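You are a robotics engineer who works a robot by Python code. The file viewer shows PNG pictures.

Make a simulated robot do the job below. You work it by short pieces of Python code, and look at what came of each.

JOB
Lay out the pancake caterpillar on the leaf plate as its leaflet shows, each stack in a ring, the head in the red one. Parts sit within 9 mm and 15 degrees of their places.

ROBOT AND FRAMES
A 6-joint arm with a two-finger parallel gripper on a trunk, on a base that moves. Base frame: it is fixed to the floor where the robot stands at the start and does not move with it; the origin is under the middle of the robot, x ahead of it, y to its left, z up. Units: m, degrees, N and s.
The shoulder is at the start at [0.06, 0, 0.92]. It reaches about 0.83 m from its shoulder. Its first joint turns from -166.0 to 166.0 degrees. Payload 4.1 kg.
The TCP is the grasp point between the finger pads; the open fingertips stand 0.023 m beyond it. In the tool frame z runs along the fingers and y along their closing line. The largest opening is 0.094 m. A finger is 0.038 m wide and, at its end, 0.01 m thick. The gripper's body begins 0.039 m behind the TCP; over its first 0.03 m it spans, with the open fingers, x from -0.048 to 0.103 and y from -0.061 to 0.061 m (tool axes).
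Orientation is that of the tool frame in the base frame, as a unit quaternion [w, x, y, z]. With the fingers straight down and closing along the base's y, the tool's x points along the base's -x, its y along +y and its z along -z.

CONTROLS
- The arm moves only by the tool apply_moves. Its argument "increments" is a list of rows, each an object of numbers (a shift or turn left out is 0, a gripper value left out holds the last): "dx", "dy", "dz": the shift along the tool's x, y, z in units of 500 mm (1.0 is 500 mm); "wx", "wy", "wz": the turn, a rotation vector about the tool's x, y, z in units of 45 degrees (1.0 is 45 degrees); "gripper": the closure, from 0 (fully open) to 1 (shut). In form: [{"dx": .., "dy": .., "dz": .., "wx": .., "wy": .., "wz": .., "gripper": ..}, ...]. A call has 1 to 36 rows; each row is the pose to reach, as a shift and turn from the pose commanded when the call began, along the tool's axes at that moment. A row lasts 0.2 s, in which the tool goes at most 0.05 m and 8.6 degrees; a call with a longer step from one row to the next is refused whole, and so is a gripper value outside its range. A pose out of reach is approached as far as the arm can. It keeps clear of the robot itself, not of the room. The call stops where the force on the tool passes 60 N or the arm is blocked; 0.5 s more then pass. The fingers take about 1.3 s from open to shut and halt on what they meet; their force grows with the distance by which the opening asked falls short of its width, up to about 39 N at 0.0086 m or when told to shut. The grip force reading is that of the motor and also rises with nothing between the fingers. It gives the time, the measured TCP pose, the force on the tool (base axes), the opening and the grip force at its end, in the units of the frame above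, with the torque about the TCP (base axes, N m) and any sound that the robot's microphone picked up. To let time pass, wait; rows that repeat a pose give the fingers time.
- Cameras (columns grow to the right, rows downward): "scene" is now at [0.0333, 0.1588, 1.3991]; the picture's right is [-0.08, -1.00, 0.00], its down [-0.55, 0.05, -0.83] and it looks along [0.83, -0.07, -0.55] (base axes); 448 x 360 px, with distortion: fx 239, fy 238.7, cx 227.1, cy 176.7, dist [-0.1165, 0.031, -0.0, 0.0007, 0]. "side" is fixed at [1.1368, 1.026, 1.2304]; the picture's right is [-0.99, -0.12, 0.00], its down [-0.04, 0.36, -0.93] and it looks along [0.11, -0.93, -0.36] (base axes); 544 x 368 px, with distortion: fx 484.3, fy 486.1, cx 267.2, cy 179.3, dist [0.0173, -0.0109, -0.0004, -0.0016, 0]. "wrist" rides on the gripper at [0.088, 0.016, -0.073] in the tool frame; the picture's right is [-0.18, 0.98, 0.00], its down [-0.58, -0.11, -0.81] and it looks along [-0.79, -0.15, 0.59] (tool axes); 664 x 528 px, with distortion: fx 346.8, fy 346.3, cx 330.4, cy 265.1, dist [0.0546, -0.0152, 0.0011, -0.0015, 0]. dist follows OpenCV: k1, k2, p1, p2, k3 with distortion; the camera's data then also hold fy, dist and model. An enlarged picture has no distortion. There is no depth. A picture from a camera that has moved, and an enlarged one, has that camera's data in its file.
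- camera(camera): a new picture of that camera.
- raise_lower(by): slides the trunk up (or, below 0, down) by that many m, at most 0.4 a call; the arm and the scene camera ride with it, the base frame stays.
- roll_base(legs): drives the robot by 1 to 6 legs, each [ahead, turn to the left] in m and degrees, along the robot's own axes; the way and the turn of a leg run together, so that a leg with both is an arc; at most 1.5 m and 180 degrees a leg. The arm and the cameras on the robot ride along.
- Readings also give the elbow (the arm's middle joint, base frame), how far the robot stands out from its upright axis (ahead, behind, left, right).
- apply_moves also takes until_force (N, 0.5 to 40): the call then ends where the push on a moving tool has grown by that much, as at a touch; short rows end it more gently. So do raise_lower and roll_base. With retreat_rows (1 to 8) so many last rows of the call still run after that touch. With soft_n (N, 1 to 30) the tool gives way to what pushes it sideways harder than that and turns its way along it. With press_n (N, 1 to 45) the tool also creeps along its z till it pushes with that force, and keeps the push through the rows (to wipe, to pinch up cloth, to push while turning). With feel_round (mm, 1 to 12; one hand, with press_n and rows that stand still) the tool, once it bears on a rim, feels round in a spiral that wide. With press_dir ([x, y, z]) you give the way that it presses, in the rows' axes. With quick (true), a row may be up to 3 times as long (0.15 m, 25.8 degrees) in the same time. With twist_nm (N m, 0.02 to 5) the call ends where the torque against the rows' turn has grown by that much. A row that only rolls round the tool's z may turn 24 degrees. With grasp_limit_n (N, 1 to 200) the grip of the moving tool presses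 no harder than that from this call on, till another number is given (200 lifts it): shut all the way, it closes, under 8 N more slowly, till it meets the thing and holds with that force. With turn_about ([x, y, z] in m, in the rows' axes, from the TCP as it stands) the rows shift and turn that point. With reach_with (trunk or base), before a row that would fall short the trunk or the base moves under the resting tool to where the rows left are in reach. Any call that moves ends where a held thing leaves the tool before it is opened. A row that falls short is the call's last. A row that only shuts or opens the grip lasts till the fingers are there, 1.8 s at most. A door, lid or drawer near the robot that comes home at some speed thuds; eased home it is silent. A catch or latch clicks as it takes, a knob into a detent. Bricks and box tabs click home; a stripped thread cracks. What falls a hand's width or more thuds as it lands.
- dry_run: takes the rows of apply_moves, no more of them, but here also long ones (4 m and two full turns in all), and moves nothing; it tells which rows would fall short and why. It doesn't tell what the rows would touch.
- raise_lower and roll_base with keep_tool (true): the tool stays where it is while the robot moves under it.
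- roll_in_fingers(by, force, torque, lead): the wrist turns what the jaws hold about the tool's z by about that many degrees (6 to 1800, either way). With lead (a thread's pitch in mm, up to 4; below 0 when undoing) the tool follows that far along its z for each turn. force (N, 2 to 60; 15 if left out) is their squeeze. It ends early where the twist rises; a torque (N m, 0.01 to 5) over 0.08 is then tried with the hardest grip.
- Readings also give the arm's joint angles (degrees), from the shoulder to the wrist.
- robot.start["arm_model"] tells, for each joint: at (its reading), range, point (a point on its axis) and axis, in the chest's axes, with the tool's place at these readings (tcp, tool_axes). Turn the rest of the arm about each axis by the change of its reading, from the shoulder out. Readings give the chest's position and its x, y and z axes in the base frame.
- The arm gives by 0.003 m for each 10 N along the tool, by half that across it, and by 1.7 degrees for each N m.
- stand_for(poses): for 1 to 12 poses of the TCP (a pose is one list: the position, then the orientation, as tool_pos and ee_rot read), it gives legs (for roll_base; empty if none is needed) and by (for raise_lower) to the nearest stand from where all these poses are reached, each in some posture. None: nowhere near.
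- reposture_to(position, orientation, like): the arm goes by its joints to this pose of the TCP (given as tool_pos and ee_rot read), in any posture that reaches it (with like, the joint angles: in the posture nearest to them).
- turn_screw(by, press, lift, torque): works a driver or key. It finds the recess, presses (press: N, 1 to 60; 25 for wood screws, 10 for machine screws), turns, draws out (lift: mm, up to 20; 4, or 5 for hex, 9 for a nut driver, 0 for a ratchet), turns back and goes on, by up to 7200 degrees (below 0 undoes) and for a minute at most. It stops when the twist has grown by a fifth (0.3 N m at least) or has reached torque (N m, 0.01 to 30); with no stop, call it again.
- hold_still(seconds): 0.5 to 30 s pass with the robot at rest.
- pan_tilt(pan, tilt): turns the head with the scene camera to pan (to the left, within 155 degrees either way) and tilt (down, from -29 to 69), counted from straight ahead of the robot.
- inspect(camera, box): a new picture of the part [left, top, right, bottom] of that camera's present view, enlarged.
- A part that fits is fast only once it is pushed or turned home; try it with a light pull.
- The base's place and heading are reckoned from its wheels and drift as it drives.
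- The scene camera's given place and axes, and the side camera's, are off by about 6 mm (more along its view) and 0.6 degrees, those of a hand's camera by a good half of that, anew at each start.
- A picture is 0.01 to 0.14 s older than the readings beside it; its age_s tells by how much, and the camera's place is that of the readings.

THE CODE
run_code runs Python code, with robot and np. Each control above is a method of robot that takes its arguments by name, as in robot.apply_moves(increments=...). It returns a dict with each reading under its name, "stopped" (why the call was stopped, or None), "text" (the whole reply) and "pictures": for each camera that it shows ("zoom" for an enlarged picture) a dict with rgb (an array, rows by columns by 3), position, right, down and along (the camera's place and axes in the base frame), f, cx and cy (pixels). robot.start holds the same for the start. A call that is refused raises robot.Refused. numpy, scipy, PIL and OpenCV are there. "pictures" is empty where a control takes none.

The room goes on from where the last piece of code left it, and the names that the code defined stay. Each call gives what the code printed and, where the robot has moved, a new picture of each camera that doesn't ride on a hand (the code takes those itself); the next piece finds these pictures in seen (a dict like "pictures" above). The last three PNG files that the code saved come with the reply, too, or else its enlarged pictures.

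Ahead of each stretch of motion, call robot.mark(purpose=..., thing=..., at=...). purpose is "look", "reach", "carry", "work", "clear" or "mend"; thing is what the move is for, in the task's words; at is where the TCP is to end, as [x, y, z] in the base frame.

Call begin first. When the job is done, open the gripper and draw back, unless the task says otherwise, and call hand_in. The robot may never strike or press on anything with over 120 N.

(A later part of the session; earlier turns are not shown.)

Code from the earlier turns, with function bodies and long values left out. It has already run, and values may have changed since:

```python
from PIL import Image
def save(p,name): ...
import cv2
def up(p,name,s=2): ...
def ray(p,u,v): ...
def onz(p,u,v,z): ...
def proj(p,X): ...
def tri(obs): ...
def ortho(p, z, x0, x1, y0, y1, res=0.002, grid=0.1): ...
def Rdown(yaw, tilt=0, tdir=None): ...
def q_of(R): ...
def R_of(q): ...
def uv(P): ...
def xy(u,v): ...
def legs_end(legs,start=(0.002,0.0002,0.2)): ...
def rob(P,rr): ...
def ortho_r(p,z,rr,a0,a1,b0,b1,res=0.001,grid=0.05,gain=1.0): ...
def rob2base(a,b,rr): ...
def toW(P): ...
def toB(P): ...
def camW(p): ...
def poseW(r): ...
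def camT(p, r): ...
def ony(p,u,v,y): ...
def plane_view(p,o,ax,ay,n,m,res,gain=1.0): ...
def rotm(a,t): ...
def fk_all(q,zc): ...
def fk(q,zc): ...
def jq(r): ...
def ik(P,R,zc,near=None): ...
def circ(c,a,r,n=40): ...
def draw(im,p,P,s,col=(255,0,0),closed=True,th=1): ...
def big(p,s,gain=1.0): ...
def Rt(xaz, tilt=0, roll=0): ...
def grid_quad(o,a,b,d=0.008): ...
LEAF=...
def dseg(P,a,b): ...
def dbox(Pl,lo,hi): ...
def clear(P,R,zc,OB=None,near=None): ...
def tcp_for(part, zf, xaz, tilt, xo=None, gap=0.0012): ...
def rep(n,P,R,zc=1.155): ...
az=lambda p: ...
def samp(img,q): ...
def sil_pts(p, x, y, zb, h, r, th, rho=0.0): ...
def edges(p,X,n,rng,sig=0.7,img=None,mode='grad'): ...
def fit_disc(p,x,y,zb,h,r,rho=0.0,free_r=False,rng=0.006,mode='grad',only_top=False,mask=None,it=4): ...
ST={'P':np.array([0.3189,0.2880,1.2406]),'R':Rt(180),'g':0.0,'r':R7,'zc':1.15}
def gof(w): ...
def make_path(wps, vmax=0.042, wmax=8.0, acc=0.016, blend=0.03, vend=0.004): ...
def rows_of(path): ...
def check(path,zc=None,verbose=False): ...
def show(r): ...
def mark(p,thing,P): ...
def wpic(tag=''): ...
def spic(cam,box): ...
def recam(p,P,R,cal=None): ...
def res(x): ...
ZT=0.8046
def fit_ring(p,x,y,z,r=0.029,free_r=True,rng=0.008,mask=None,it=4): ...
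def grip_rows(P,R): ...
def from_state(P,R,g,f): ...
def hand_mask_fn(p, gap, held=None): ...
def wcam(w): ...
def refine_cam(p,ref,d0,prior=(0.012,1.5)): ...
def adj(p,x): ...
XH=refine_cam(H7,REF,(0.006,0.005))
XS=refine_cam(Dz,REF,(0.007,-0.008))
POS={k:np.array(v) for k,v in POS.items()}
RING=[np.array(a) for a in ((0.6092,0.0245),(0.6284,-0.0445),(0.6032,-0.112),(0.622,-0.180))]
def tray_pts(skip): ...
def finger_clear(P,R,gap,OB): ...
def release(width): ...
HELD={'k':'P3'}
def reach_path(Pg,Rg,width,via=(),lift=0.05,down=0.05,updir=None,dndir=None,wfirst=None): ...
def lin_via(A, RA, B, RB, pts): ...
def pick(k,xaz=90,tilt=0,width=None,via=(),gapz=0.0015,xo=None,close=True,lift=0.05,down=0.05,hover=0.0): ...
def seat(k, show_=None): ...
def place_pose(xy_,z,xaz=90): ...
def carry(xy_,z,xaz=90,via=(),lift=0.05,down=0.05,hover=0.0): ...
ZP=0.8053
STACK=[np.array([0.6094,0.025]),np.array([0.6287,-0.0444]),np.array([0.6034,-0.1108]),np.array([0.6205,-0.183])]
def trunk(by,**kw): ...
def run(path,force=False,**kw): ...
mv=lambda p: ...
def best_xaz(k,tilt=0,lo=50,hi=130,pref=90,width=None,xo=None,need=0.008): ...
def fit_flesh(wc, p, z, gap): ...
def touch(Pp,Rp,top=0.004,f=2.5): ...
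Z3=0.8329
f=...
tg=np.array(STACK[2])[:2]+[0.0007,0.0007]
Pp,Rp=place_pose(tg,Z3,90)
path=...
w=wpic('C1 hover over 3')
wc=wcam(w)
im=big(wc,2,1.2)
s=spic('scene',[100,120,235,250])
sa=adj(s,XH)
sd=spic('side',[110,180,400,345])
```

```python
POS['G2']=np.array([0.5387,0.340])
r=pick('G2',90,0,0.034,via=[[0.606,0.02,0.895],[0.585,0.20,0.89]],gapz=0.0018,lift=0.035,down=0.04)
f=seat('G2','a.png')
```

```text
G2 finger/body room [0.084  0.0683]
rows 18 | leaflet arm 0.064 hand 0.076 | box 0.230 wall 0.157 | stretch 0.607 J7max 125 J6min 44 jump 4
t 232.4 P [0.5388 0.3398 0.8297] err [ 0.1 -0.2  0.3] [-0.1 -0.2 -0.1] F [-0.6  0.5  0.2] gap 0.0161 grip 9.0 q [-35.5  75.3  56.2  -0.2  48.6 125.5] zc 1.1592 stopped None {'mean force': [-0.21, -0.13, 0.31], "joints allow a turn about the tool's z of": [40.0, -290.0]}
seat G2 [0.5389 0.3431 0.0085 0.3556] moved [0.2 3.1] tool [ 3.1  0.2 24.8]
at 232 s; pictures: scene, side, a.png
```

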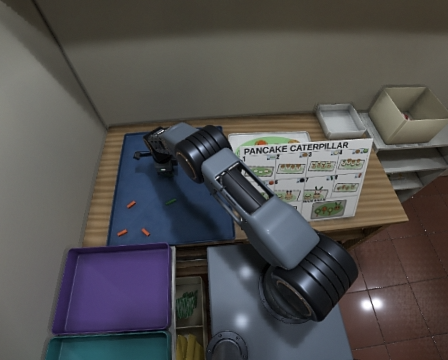

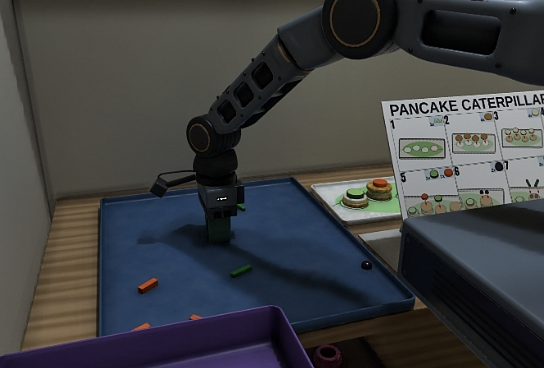

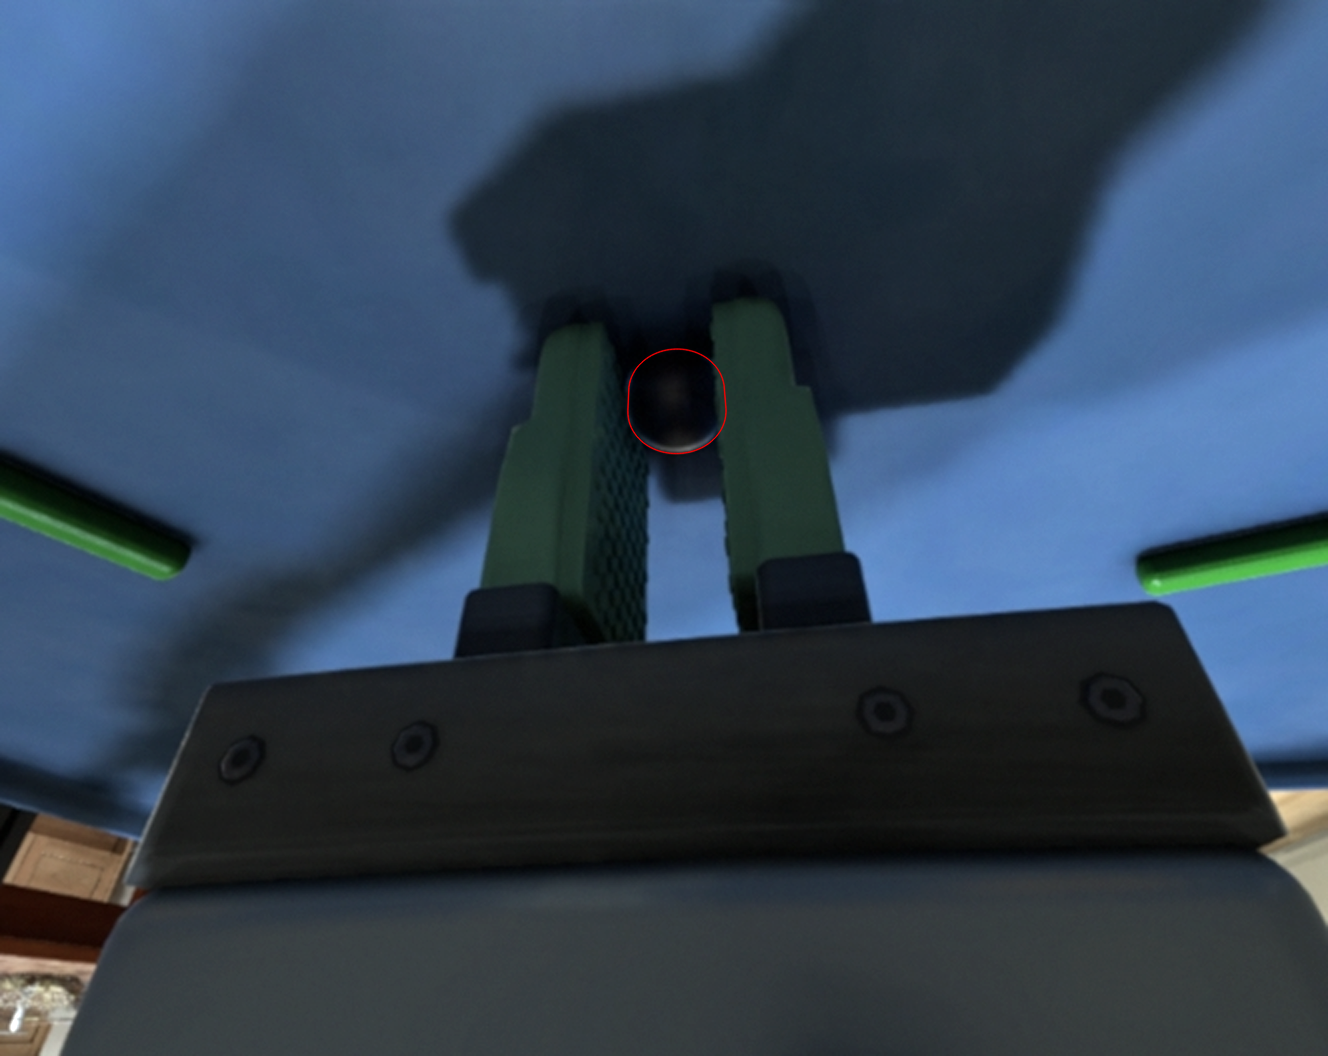

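```python
HELD['c']=np.array([0.0015,0.0001,0.0248])
bb=np.array([np.cos(np.radians(-2.3)),np.sin(np.radians(-2.3))]); aa=np.array([bb[1],-bb[0]])
HC=np.array([0.6204,-0.1837])
EYE={'R':HC+0.0126*aa+0.0045*bb,'L':HC-0.0126*aa+0.0045*bb}; print(EYE)
r=carry(EYE['R'],Z3,90,via=[[0.595,0.19,0.89],[0.618,0.0,0.895]],lift=0.04,down=0.032,hover=0.005)
Pp,Rp=place_pose(EYE['R'],Z3,90)
w=wpic('G2 hover'); wc=wcam(w)
im=big(wc,2,1.1)
draw(im,wc,circ(np.array([*HC,Z3]),np.array([0,0,1.]),0.0265),2)
draw(im,wc,circ(np.array([*np.array(RING[3])[:2],ZP]),np.array([0,0,1.]),0.033),2)
X,_,_=sil_pts(wc,*EYE['R'],Z3+0.005,0.013,0.0085,np.linspace(0,6.283,90),0.004); draw(im,wc,X,2)
Image.fromarray(im).save('a.png')
```

```text
{'R': array([ 0.6244, -0.1965]), 'L': array([ 0.6254, -0.1713])}
rows 17 | leaflet arm 0.053 hand 0.091 | box 0.230 wall 0.139 | stretch 0.610 J7max 125 J6min 45 jump 4
t 236.2 P [ 0.6239 -0.1969  0.8636] err [-0.4  1.   0.9] [ 0.2  0.  -0.1] F [ 0.1 -0.4  0.4] gap 0.0161 grip 9.8 q [19.3 72.5 55.2  0.  52.5 70.5] zc 1.1592 stopped None {"joints allow a turn about the tool's z of": [100.0, -240.0]}
at 236 s; pictures: scene, side, a.png
```

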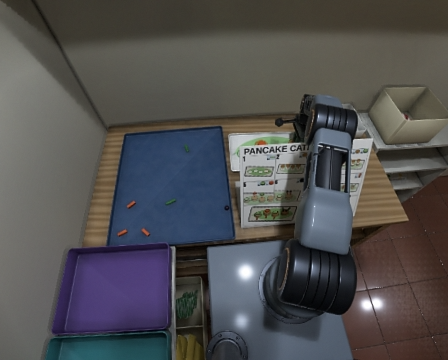

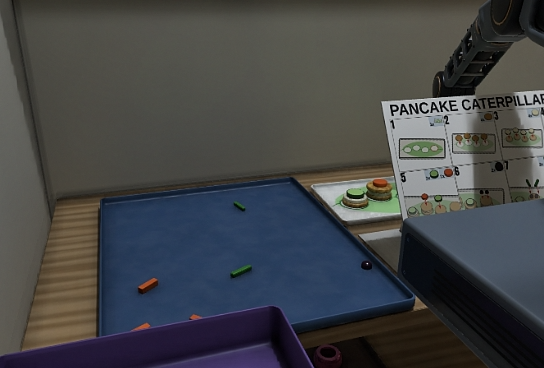

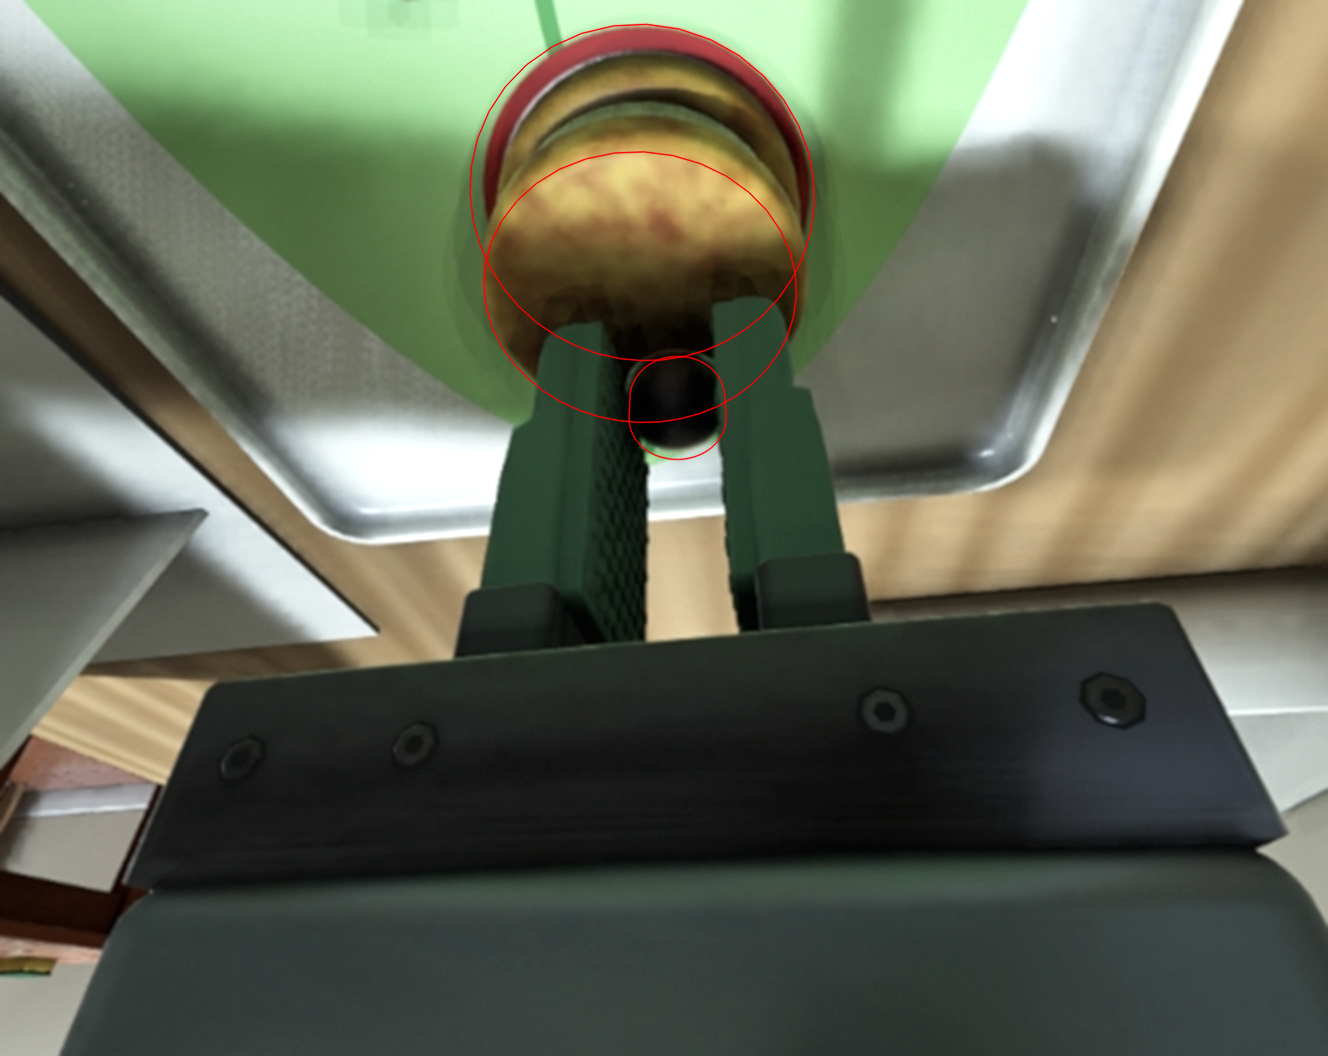

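```python
HELD['c']=np.array([0.003,0.0001,0.0248])
Pp,Rp=place_pose(EYE['R'],Z3,90)
mark('carry','berry',Pp)
run([(Pp+[0,0,0.002],Rp,1.0),(Pp+[0,0,-0.0003],Rp,1.0),(Pp+[0,0,-0.0003],Rp,1.0)])
release(0.030)
w=wpic('G2 placed'); wc=wcam(w)
im=big(wc,2,1.1); Image.fromarray(im).save('a.png')
# plan the grasp of the berry by the rim
for tl in (0,-4,-6,-8):
  for off in (0.011,0.013):
    Rg=Rt(90,tl); Pg,_=tcp_for(np.array([0.3652,0.1255]),ZT,90,tl,(0.019-off) if tl>=0 else 0.019+off,0.0015)
    q,d,a,h=clear(Pg,Rg,ST['zc'])
    print(tl,off,Pg,np.round(finger_clear(Pg,Rg,0.03,tray_pts('G1')),4),'arm %.3f hand %.3f'%(a,h),np.round(q))
```

```text
rows 3 | leaflet arm 0.049 hand 0.089 | box 0.388 wall 0.139 | stretch 0.611 J7max 71 J6min 52 jump 1
t 236.8 P [ 0.6246 -0.1983  0.8569] err [ 0.3  1.2 -0.5] [ 0.1  0.  -0.1] F [-0.4  0.6  0.6] gap 0.0161 grip 10.1 q [19.4 73.4 54.4  0.  52.3 70.5] zc 1.1592 stopped None {"joints allow a turn about the tool's z of": [100.0, -240.0]}
rows 2 | leaflet arm 0.049 hand 0.089 | box 0.388 wall 0.139 | stretch 0.611 J7max 71 J6min 52 jump 0
t 237.8 P [ 0.6246 -0.1982  0.8567] err [ 0.3  1.3 -0.7] [ 0.1  0.  -0.1] F [ 0.3  0.9 -0.2] gap 0.0303 grip 0.1 q [19.4 73.4 54.5  0.  52.2 70.5] zc 1.1592 stopped None {'mean force': [0.07, 0.14, 0.42], "joints allow a turn about the tool's z of": [100.0, -240.0]}
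0 0.011 [0.3652 0.1365 0.8291] [0.0067 0.0511] arm 0.005 hand 0.001 [-24.  49. 124.  -0.   7. 114.]
0 0.013 [0.3652 0.1385 0.8291] [0.0087 0.0511] arm 0.007 hand 0.003 [-24.  49. 124.  -0.   7. 114.]
-4 0.011 [0.3652 0.1382 0.8304] [0.0069 0.0542] arm 0.013 hand 0.006 [-26.  49. 123. -21.  10. 137.]
-4 0.013 [0.3652 0.1402 0.8304] [0.0089 0.0544] arm 0.015 hand 0.008 [-27.  49. 123. -21.  10. 137.]
-6 0.011 [0.3652 0.139  0.831 ] [0.007  0.0558] arm 0.017 hand 0.009 [-27.  49. 123. -26.  12. 143.]
-6 0.013 [0.3652 0.141  0.831 ] [0.009 0.056] arm 0.019 hand 0.011 [-28.  49. 122. -26.  12. 143.]
-8 0.011 [0.3652 0.1399 0.8315] [0.0071 0.0574] arm 0.021 hand 0.011 [-28.  49. 122. -30.  14. 148.]
-8 0.013 [0.3652 0.1419 0.8315] [0.0091 0.0577] arm 0.023 hand 0.013 [-29.  50. 122. -30.  14. 148.]
at 238 s; pictures: scene, side, a.png
```

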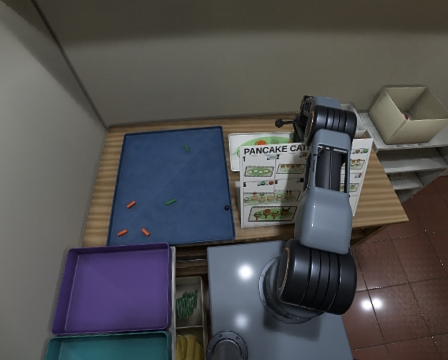

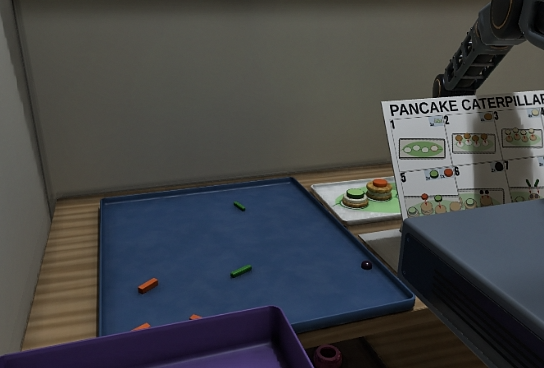

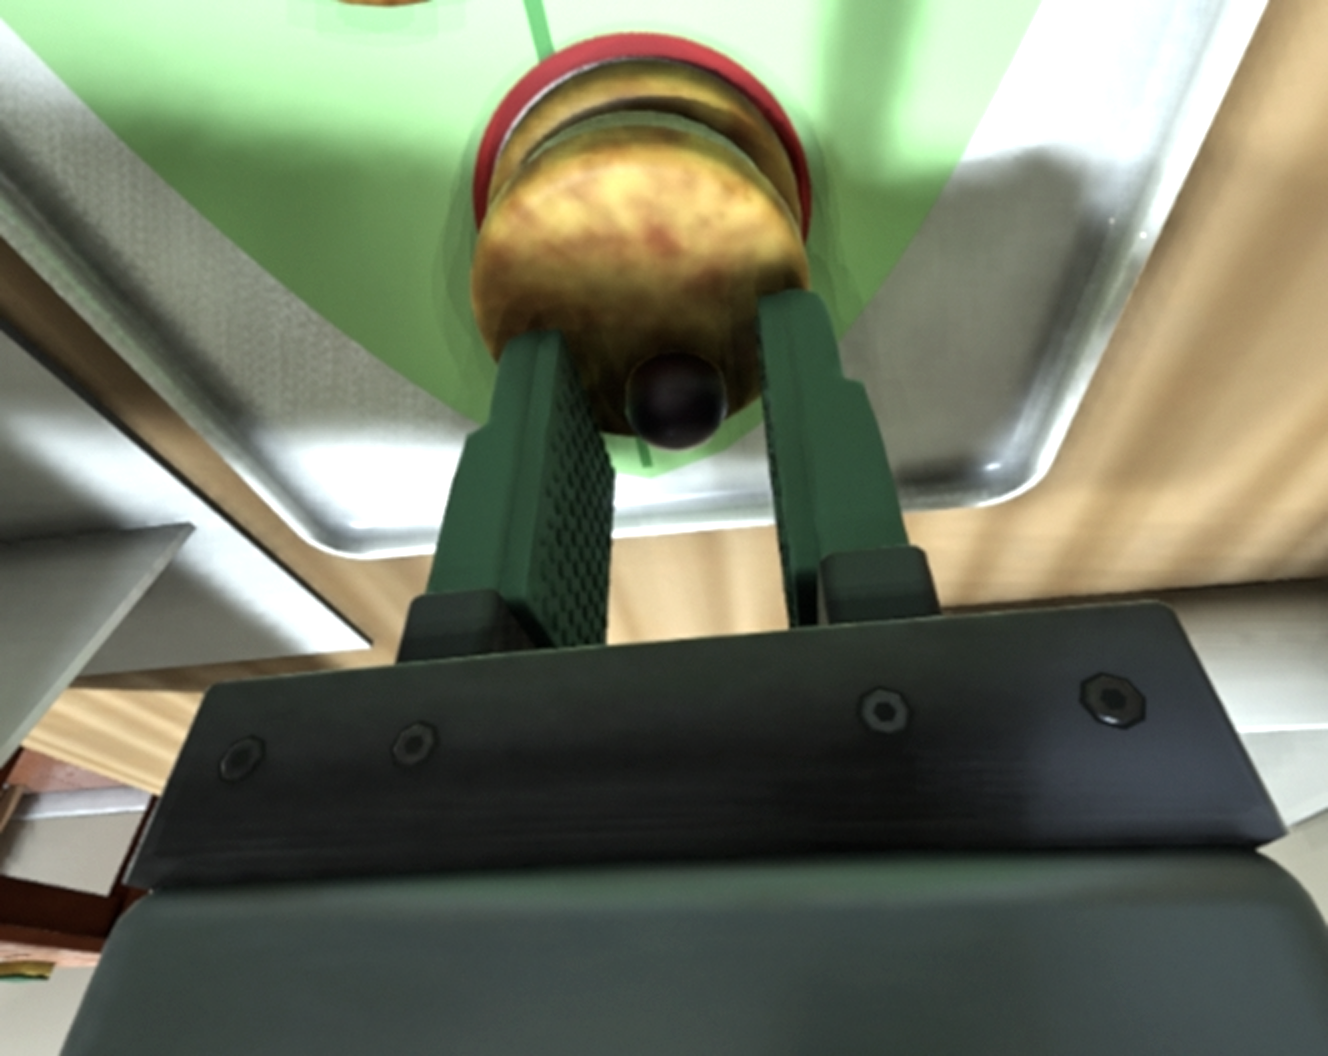

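```python
sd=adj(spic('side',[346,250,386,280]),XS); sd2=adj(spic('side',[330,90,450,300]),XS)
im=big(sd,2,1.6); X,_,_=sil_pts(sd,0.3652,0.1255,ZT,0.013,0.0085,np.linspace(0,6.283,90),0.004); draw(im,sd,X,2); Image.fromarray(im).save('a.png')
im=big(sd2,2,1.3)
E=LEAF[LEAF[:,1]>0.08]
for p in proj(sd2,E): cv2.circle(im,(int(p[0]*2+0.5),int(p[1]*2+0.5)),1,(255,0,0),-1)
Image.fromarray(im).save('b.png')
s=adj(spic('scene',[215,135,275,235]),XH); im=big(s,2,1.3)
for p in proj(s,E): cv2.circle(im,(int(p[0]*2+0.5),int(p[1]*2+0.5)),1,(255,0,0),-1)
X,_,_=sil_pts(s,0.3652,0.1255,ZT,0.013,0.0085,np.linspace(0,6.283,90),0.004); draw(im,s,X,2)
Image.fromarray(im).save('c.png')
```

```text
at 238 s; pictures: a.png, b.png, c.png
```

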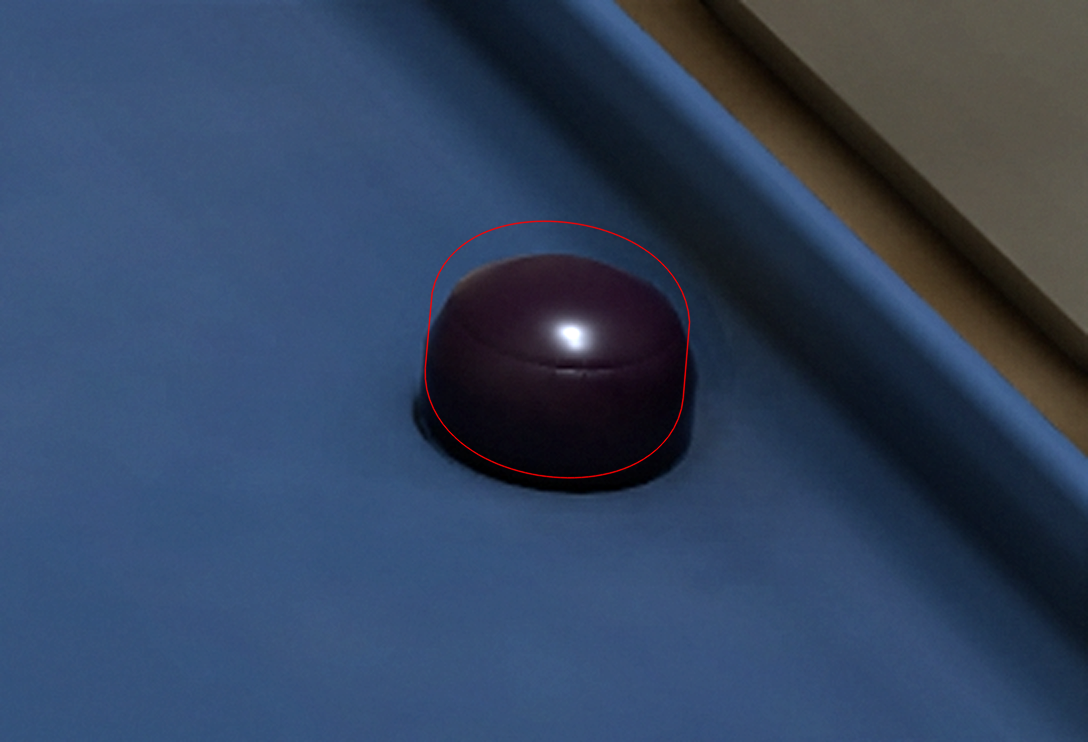

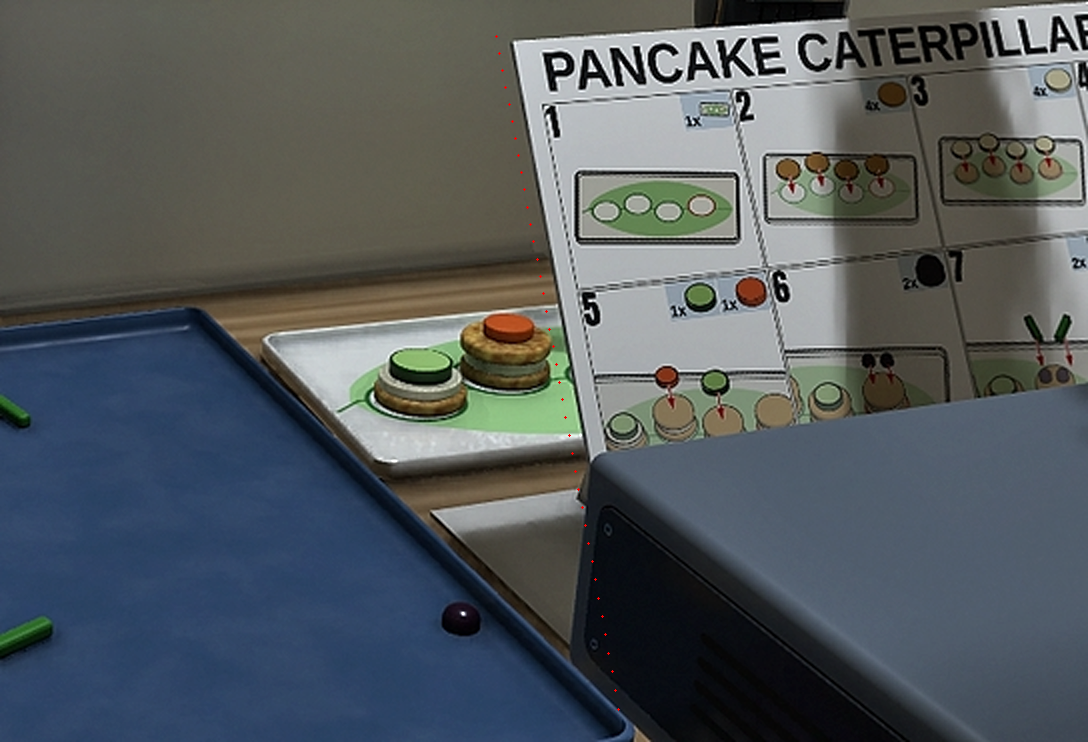

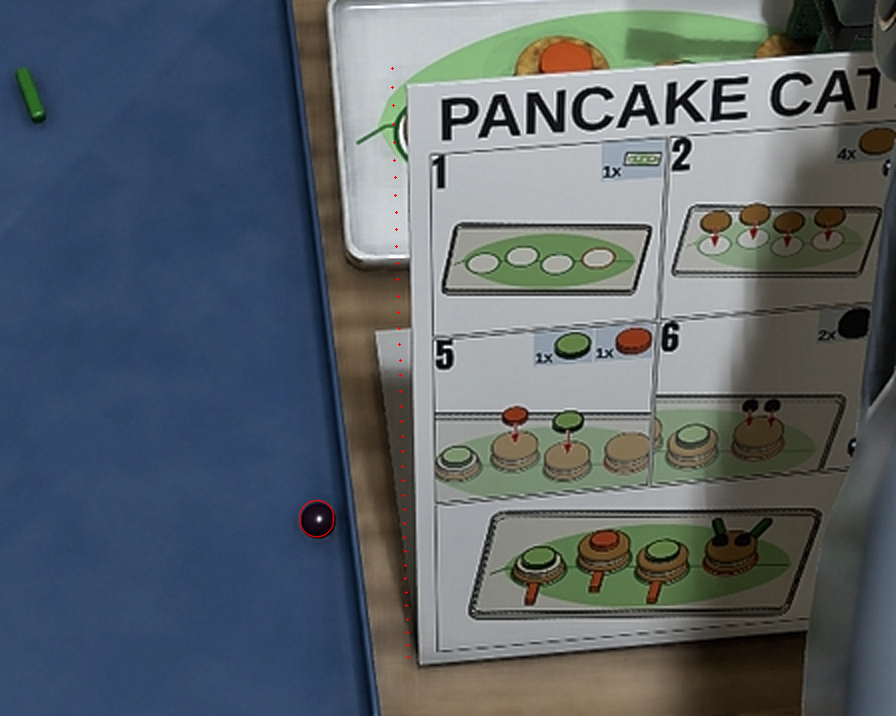

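```python
POS['G1']=np.array([0.365,0.126])
Pg,Rg=tcp_for(POS['G1'],ZT,90,-4,0.030,0.0012); print(Pg)
path=make_path([(ST['P']+[0,0,0.036],None,None),([0.618,0.0,0.895],None,None),([0.585,0.16,0.893],None,None),([0.46,0.21,0.885],Rg,None),(Pg+[0.003,0.03,0.026],Rg,None),(Pg+[0,0.012,0.012],Rg,None)],blend=0.035,vend=0.005)
check(path,verbose=True)
mark('reach','berry',Pg)
run(path)
w=wpic('G1 hover'); wc=wcam(w)
im=big(wc,2,1.3)
for z,r_ in ((ZT,0.0085),(ZT+0.0075,0.0085)): draw(im,wc,circ(np.array([*POS['G1'],z]),np.array([0,0,1.]),r_),2)
Image.fromarray(im).save('a.png')
Image.fromarray(big(spic('side',[300,130,440,300]),2,1.4)).save('b.png')
```

```text
[0.365  0.1387 0.8301]
[ 0.6243 -0.1995  0.871 ] [19 72 55  0 53 71] 0.609 0.058 0.095
[ 0.6238 -0.1837  0.8916] [18 68 59  0 53 72] 0.600 0.073 0.102
[ 0.6225 -0.1433  0.8939] [14 65 65  0 50 76] 0.587 0.079 0.102
[ 0.6212 -0.1021  0.8942] [10 63 69  0 48 80] 0.577 0.082 0.101
[ 0.6199 -0.0608  0.8945] [ 6 62 71  0 47 84] 0.570 0.084 0.100
[ 0.6183 -0.0196  0.8948] [ 2 61 73  0 46 88] 0.565 0.084 0.098
[0.6134 0.0213 0.8947] [-2 60 74  0 45 92] 0.561 0.083 0.094
[0.6053 0.0617 0.8942] [-6 59 76  0 44 96] 0.556 0.079 0.093
[0.5969 0.1021 0.8937] [-11  59  77   0  44 101] 0.554 0.074 0.108
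[0.5868 0.1419 0.8931] [-15  59  77   0  44 105] 0.553 0.073 0.106
[0.5582 0.1705 0.8913] [-19  57  83  -1  41 110] 0.535 0.073 0.090
[0.5201 0.186  0.8888] [-23  53  91  -3  37 115] 0.507 0.072 0.074
[0.4816 0.2006 0.8862] [-27  50  98  -5  33 121] 0.481 0.079 0.073
[0.4416 0.2006 0.8789] [-29  48 106  -7  28 126] 0.449 0.080 0.070
[0.4056 0.1856 0.8679] [-30  46 114  -9  22 128] 0.414 0.062 0.053
[0.3785 0.172  0.8583] [-30  46 120 -12  17 132] 0.388 0.046 0.040
[0.3663 0.1587 0.8483] [-29  46 123 -15  13 134] 0.376 0.033 0.027
[0.365  0.1507 0.8421] [-28  47 123 -17  12 135] 0.373 0.025 0.018
rows 18 | leaflet arm 0.025 hand 0.018 | box 0.121 wall 0.139 | stretch 0.609 J7max 135 J6min 12 jump 8
rows 18 | leaflet arm 0.025 hand 0.018 | box 0.121 wall 0.139 | stretch 0.609 J7max 135 J6min 12 jump 8
t 241.8 P [0.3664 0.1517 0.8418] err [ 1.4  1.1 -0.3] [0.3 0.1 0. ] F [-0.   0.4  0.5] gap 0.0303 grip 0.0 q [-28.2  47.1 122.9 -15.4  12.6 133.3] zc 1.1592 stopped None {"joints allow a turn about the tool's z of": [40.0, -310.0]}
at 242 s; pictures: scene, side, a.png, b.png
```

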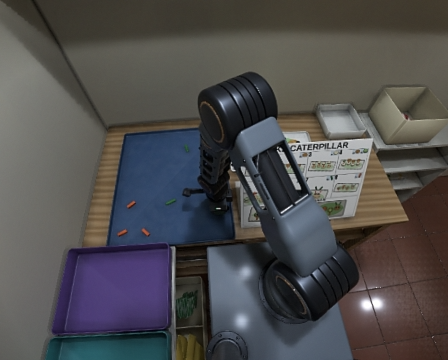

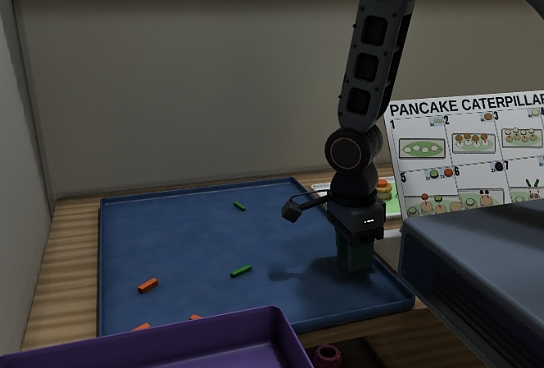

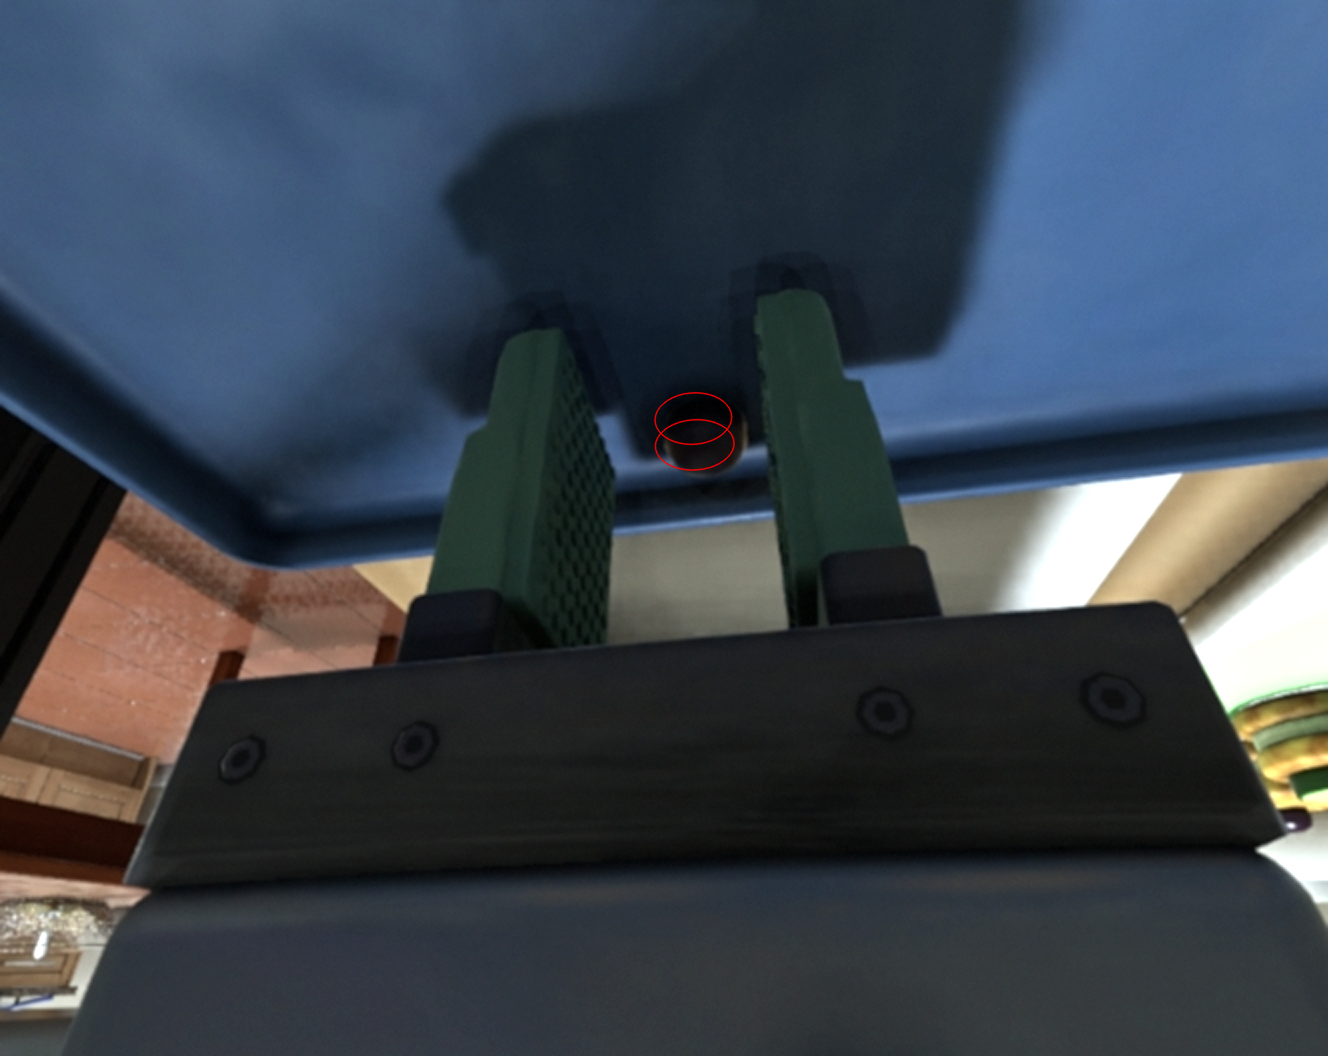

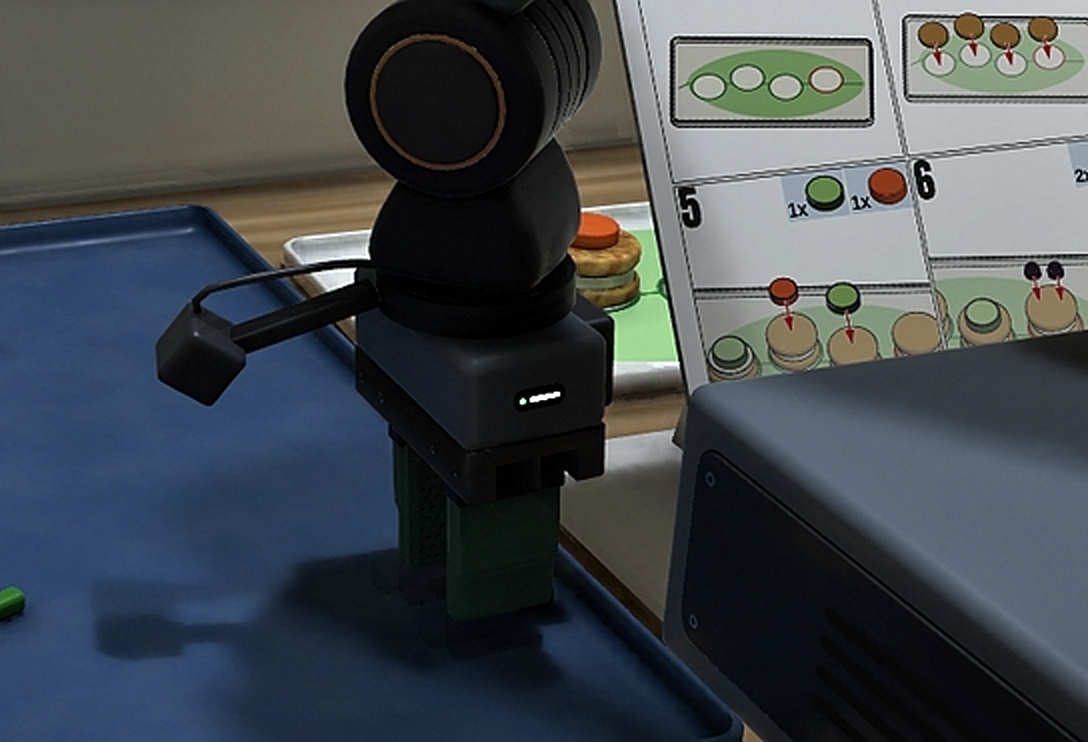

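```python
Pg=Pg+[0.0015,-0.0005,0]
path=make_path([(Pg+[0,0.003,0.002],Rg,None),(Pg,Rg,None)],vmax=0.006,blend=0.002)
mark('reach','berry',Pg)
r=run(path,force=True,until_force=3)
if not r['stopped']:
    r=run(grip_rows(Pg,Rg)[1:],force=True,grasp_limit_n=8)
    HELD.update(k='G1',tilt=-4,xaz=90)
w=wpic('G1 gripped'); wc=wcam(w)
im=big(wc,3,1.8)
for z,r_ in ((ZT,0.0085),(ZT+0.0075,0.0085)): draw(im,wc,circ(np.array([0.3665,0.126,z]),np.array([0,0,1.]),r_),3)
Image.fromarray(im[350:1050,650:1400]).save('a.png')
```

```text
rows 3 | leaflet arm 0.013 hand 0.006 | box 0.126 wall 0.378 | stretch 0.374 J7max 137 J6min 10 jump 3
t 242.9 P [0.3669 0.1402 0.8305] err [0.4 2.  0.4] [ 0.3 -0.2  0. ] F [ 0.1 -0.6  1.3] gap 0.0303 grip 0.1 q [-26.3  49.2 122.6 -18.5  10.8 134.5] zc 1.1592 stopped None {"joints allow a turn about the tool's z of": [40.0, -310.0]}
rows 2 | leaflet arm 0.013 hand 0.006 | box 0.129 wall 0.386 | stretch 0.374 J7max 137 J6min 10 jump 2
t 244.8 P [0.3665 0.1402 0.831 ] err [-0.   2.1  0.9] [ 0.3 -0.2  0. ] F [0.3 0.3 0.1] gap 0.0156 grip 8.8 q [-26.3  49.1 122.8 -18.7  10.8 134.8] zc 1.1592 stopped None {'mean force': [-0.14, 0.08, 0.07], "joints allow a turn about the tool's z of": [40.0, -310.0]}
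at 245 s; pictures: scene, side, a.png
```

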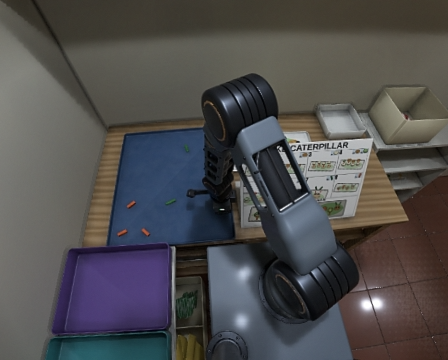

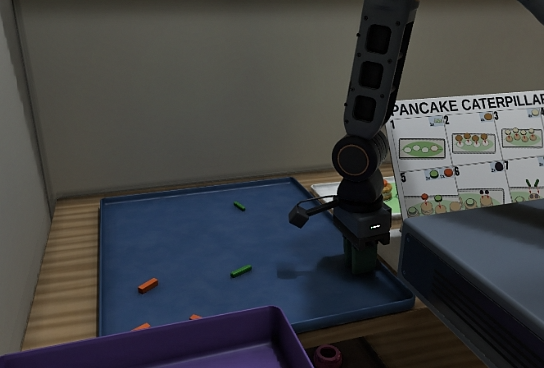

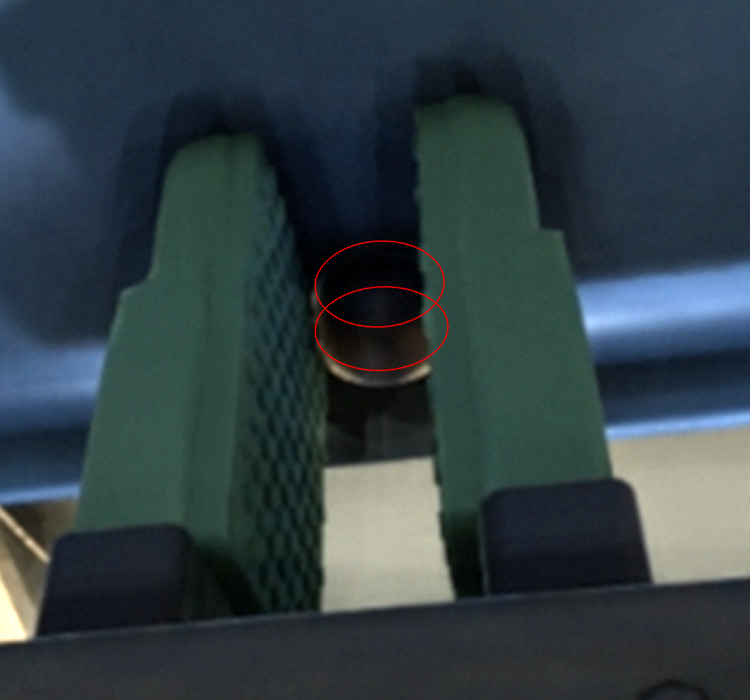

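```python
HELD['c']=ST['R'].T@(np.array([0.3665,0.125,ZT-0.0004])-ST['P']); print(HELD['c'])
Pp,Rp=place_pose(EYE['L'],Z3,90); print(Pp)
path=make_path([(ST['P']+[0,0.012,0.016],None,None),(ST['P']+[0.01,0.045,0.036],None,None),([0.46,0.21,0.885],Rp,None),([0.585,0.16,0.893],None,None),([0.62,0.0,0.895],None,None),(Pp+[0,0,0.034],Rp,None),(Pp+[0,0,0.005],Rp,None)],blend=0.035,vend=0.002)
mark('carry','berry',Pp); run(path); POS.pop('G1')
w=wpic('G1 hover head'); wc=wcam(w)
im=big(wc,2,1.2)
draw(im,wc,circ(np.array([*HC,Z3]),np.array([0,0,1.]),0.0265),2)
for z in (0.005,0.0125): draw(im,wc,circ(np.array([*EYE['L'],Z3+z]),np.array([0,0,1.]),0.0085),2)
Image.fromarray(im).save('a.png')
```

```text
[-0.0113  0.      0.0267]
[ 0.6254 -0.1581  0.8588]
rows 18 | leaflet arm 0.021 hand 0.014 | box 0.120 wall 0.138 | stretch 0.596 J7max 135 J6min 12 jump 8
t 248.8 P [ 0.6259 -0.1583  0.8636] err [ 0.5 -0.2 -0.2] [ 0.3 -0.2  0. ] F [ 0.6 -0.4 -0.1] gap 0.0156 grip 9.0 q [14.3 69.8 60.9 -5.2 48.8 79.1] zc 1.1592 stopped None {"joints allow a turn about the tool's z of": [90.0, -250.0]}
at 249 s; pictures: scene, side, a.png
```

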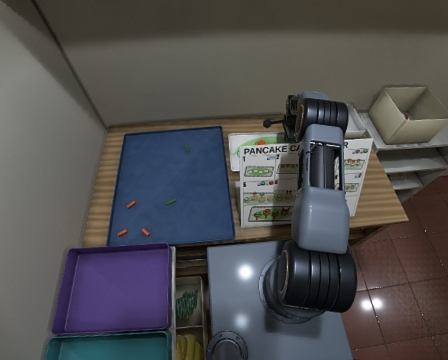

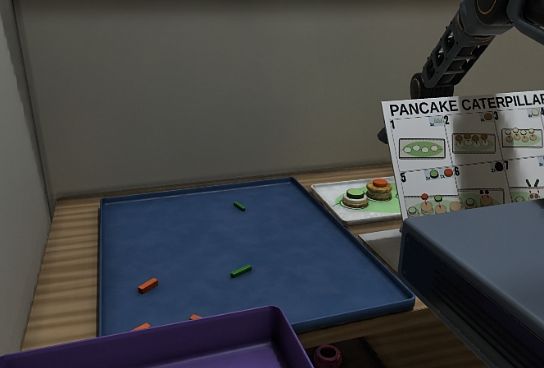

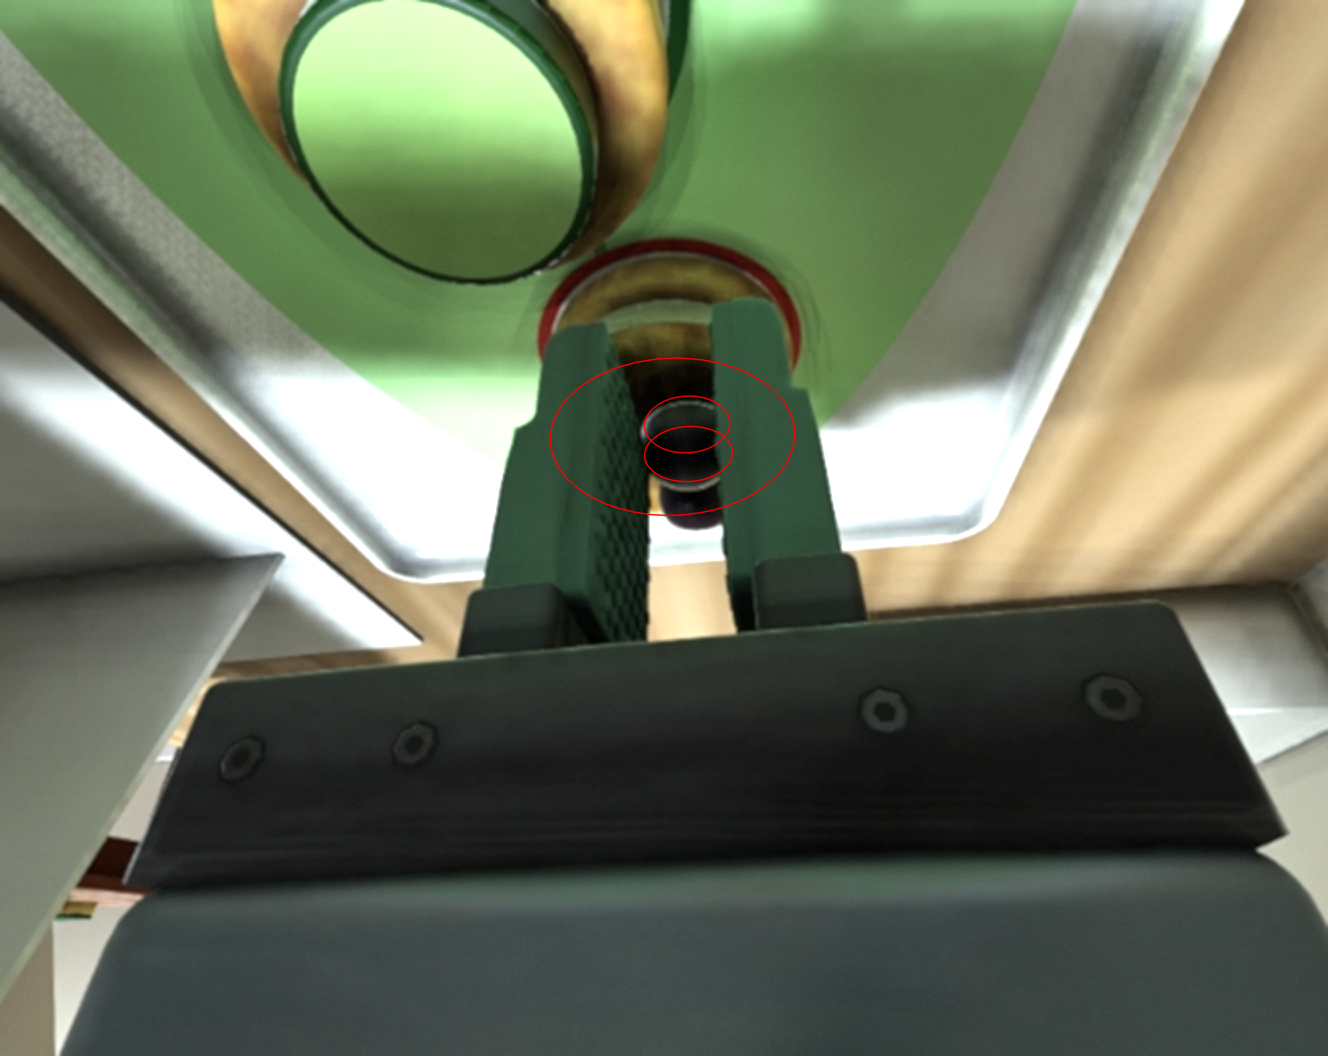

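```python
Pp=Pp+[0,0.0012,0]
mark('carry','berry',Pp)
run([(Pp+[0,0,0.002],Rp,1.0),(Pp+[0,0,0.0],Rp,1.0),(Pp+[0,0,0.0],Rp,1.0)])
release(0.026)
w=wpic('G1 placed'); wc=wcam(w)
im=big(wc,2,1.2)
for k in 'LR':
  for z in (0.0,0.0075): draw(im,wc,circ(np.array([*EYE[k],Z3+z]),np.array([0,0,1.]),0.0085),2)
Image.fromarray(im).save('a.png')
s=adj(spic('scene',[150,135,210,215]),XH); s2=adj(spic('scene',[108,190,168,245]),XH)
sd=adj(spic('side',[205,190,275,285]),XS)
Image.fromarray(np.hstack([ortho(s,ZT+0.004,0.62,0.69,0.235,0.305,0.00015,0.01),ortho(s,ZT+0.004,0.375,0.445,0.295,0.365,0.00015,0.01)])).save('b.png')
Image.fromarray(big(sd,2,1.5)).save('c.png')
```

```text
rows 3 | leaflet arm 0.058 hand 0.090 | box 0.388 wall 0.138 | stretch 0.597 J7max 79 J6min 48 jump 1
t 249.7 P [ 0.6259 -0.1558  0.8582] err [ 0.5  1.2 -0.6] [ 0.3 -0.2  0. ] F [ 0.6 -0.9  0. ] gap 0.0156 grip 9.3 q [14.2 70.2 60.9 -5.3 48.3 79.3] zc 1.1592 stopped None {"joints allow a turn about the tool's z of": [90.0, -250.0]}
rows 2 | leaflet arm 0.058 hand 0.090 | box 0.388 wall 0.138 | stretch 0.597 J7max 79 J6min 48 jump 0
t 250.6 P [ 0.6259 -0.1558  0.858 ] err [ 0.5  1.2 -0.8] [ 0.3 -0.2  0. ] F [-0.  -1.  -0.4] gap 0.0253 grip 0.1 q [14.2 70.3 60.9 -5.3 48.3 79.3] zc 1.1592 stopped None {'mean force': [0.1, 0.01, -0.1], "joints allow a turn about the tool's z of": [90.0, -250.0]}
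at 251 s; pictures: scene, side, a.png, b.png, c.png
```

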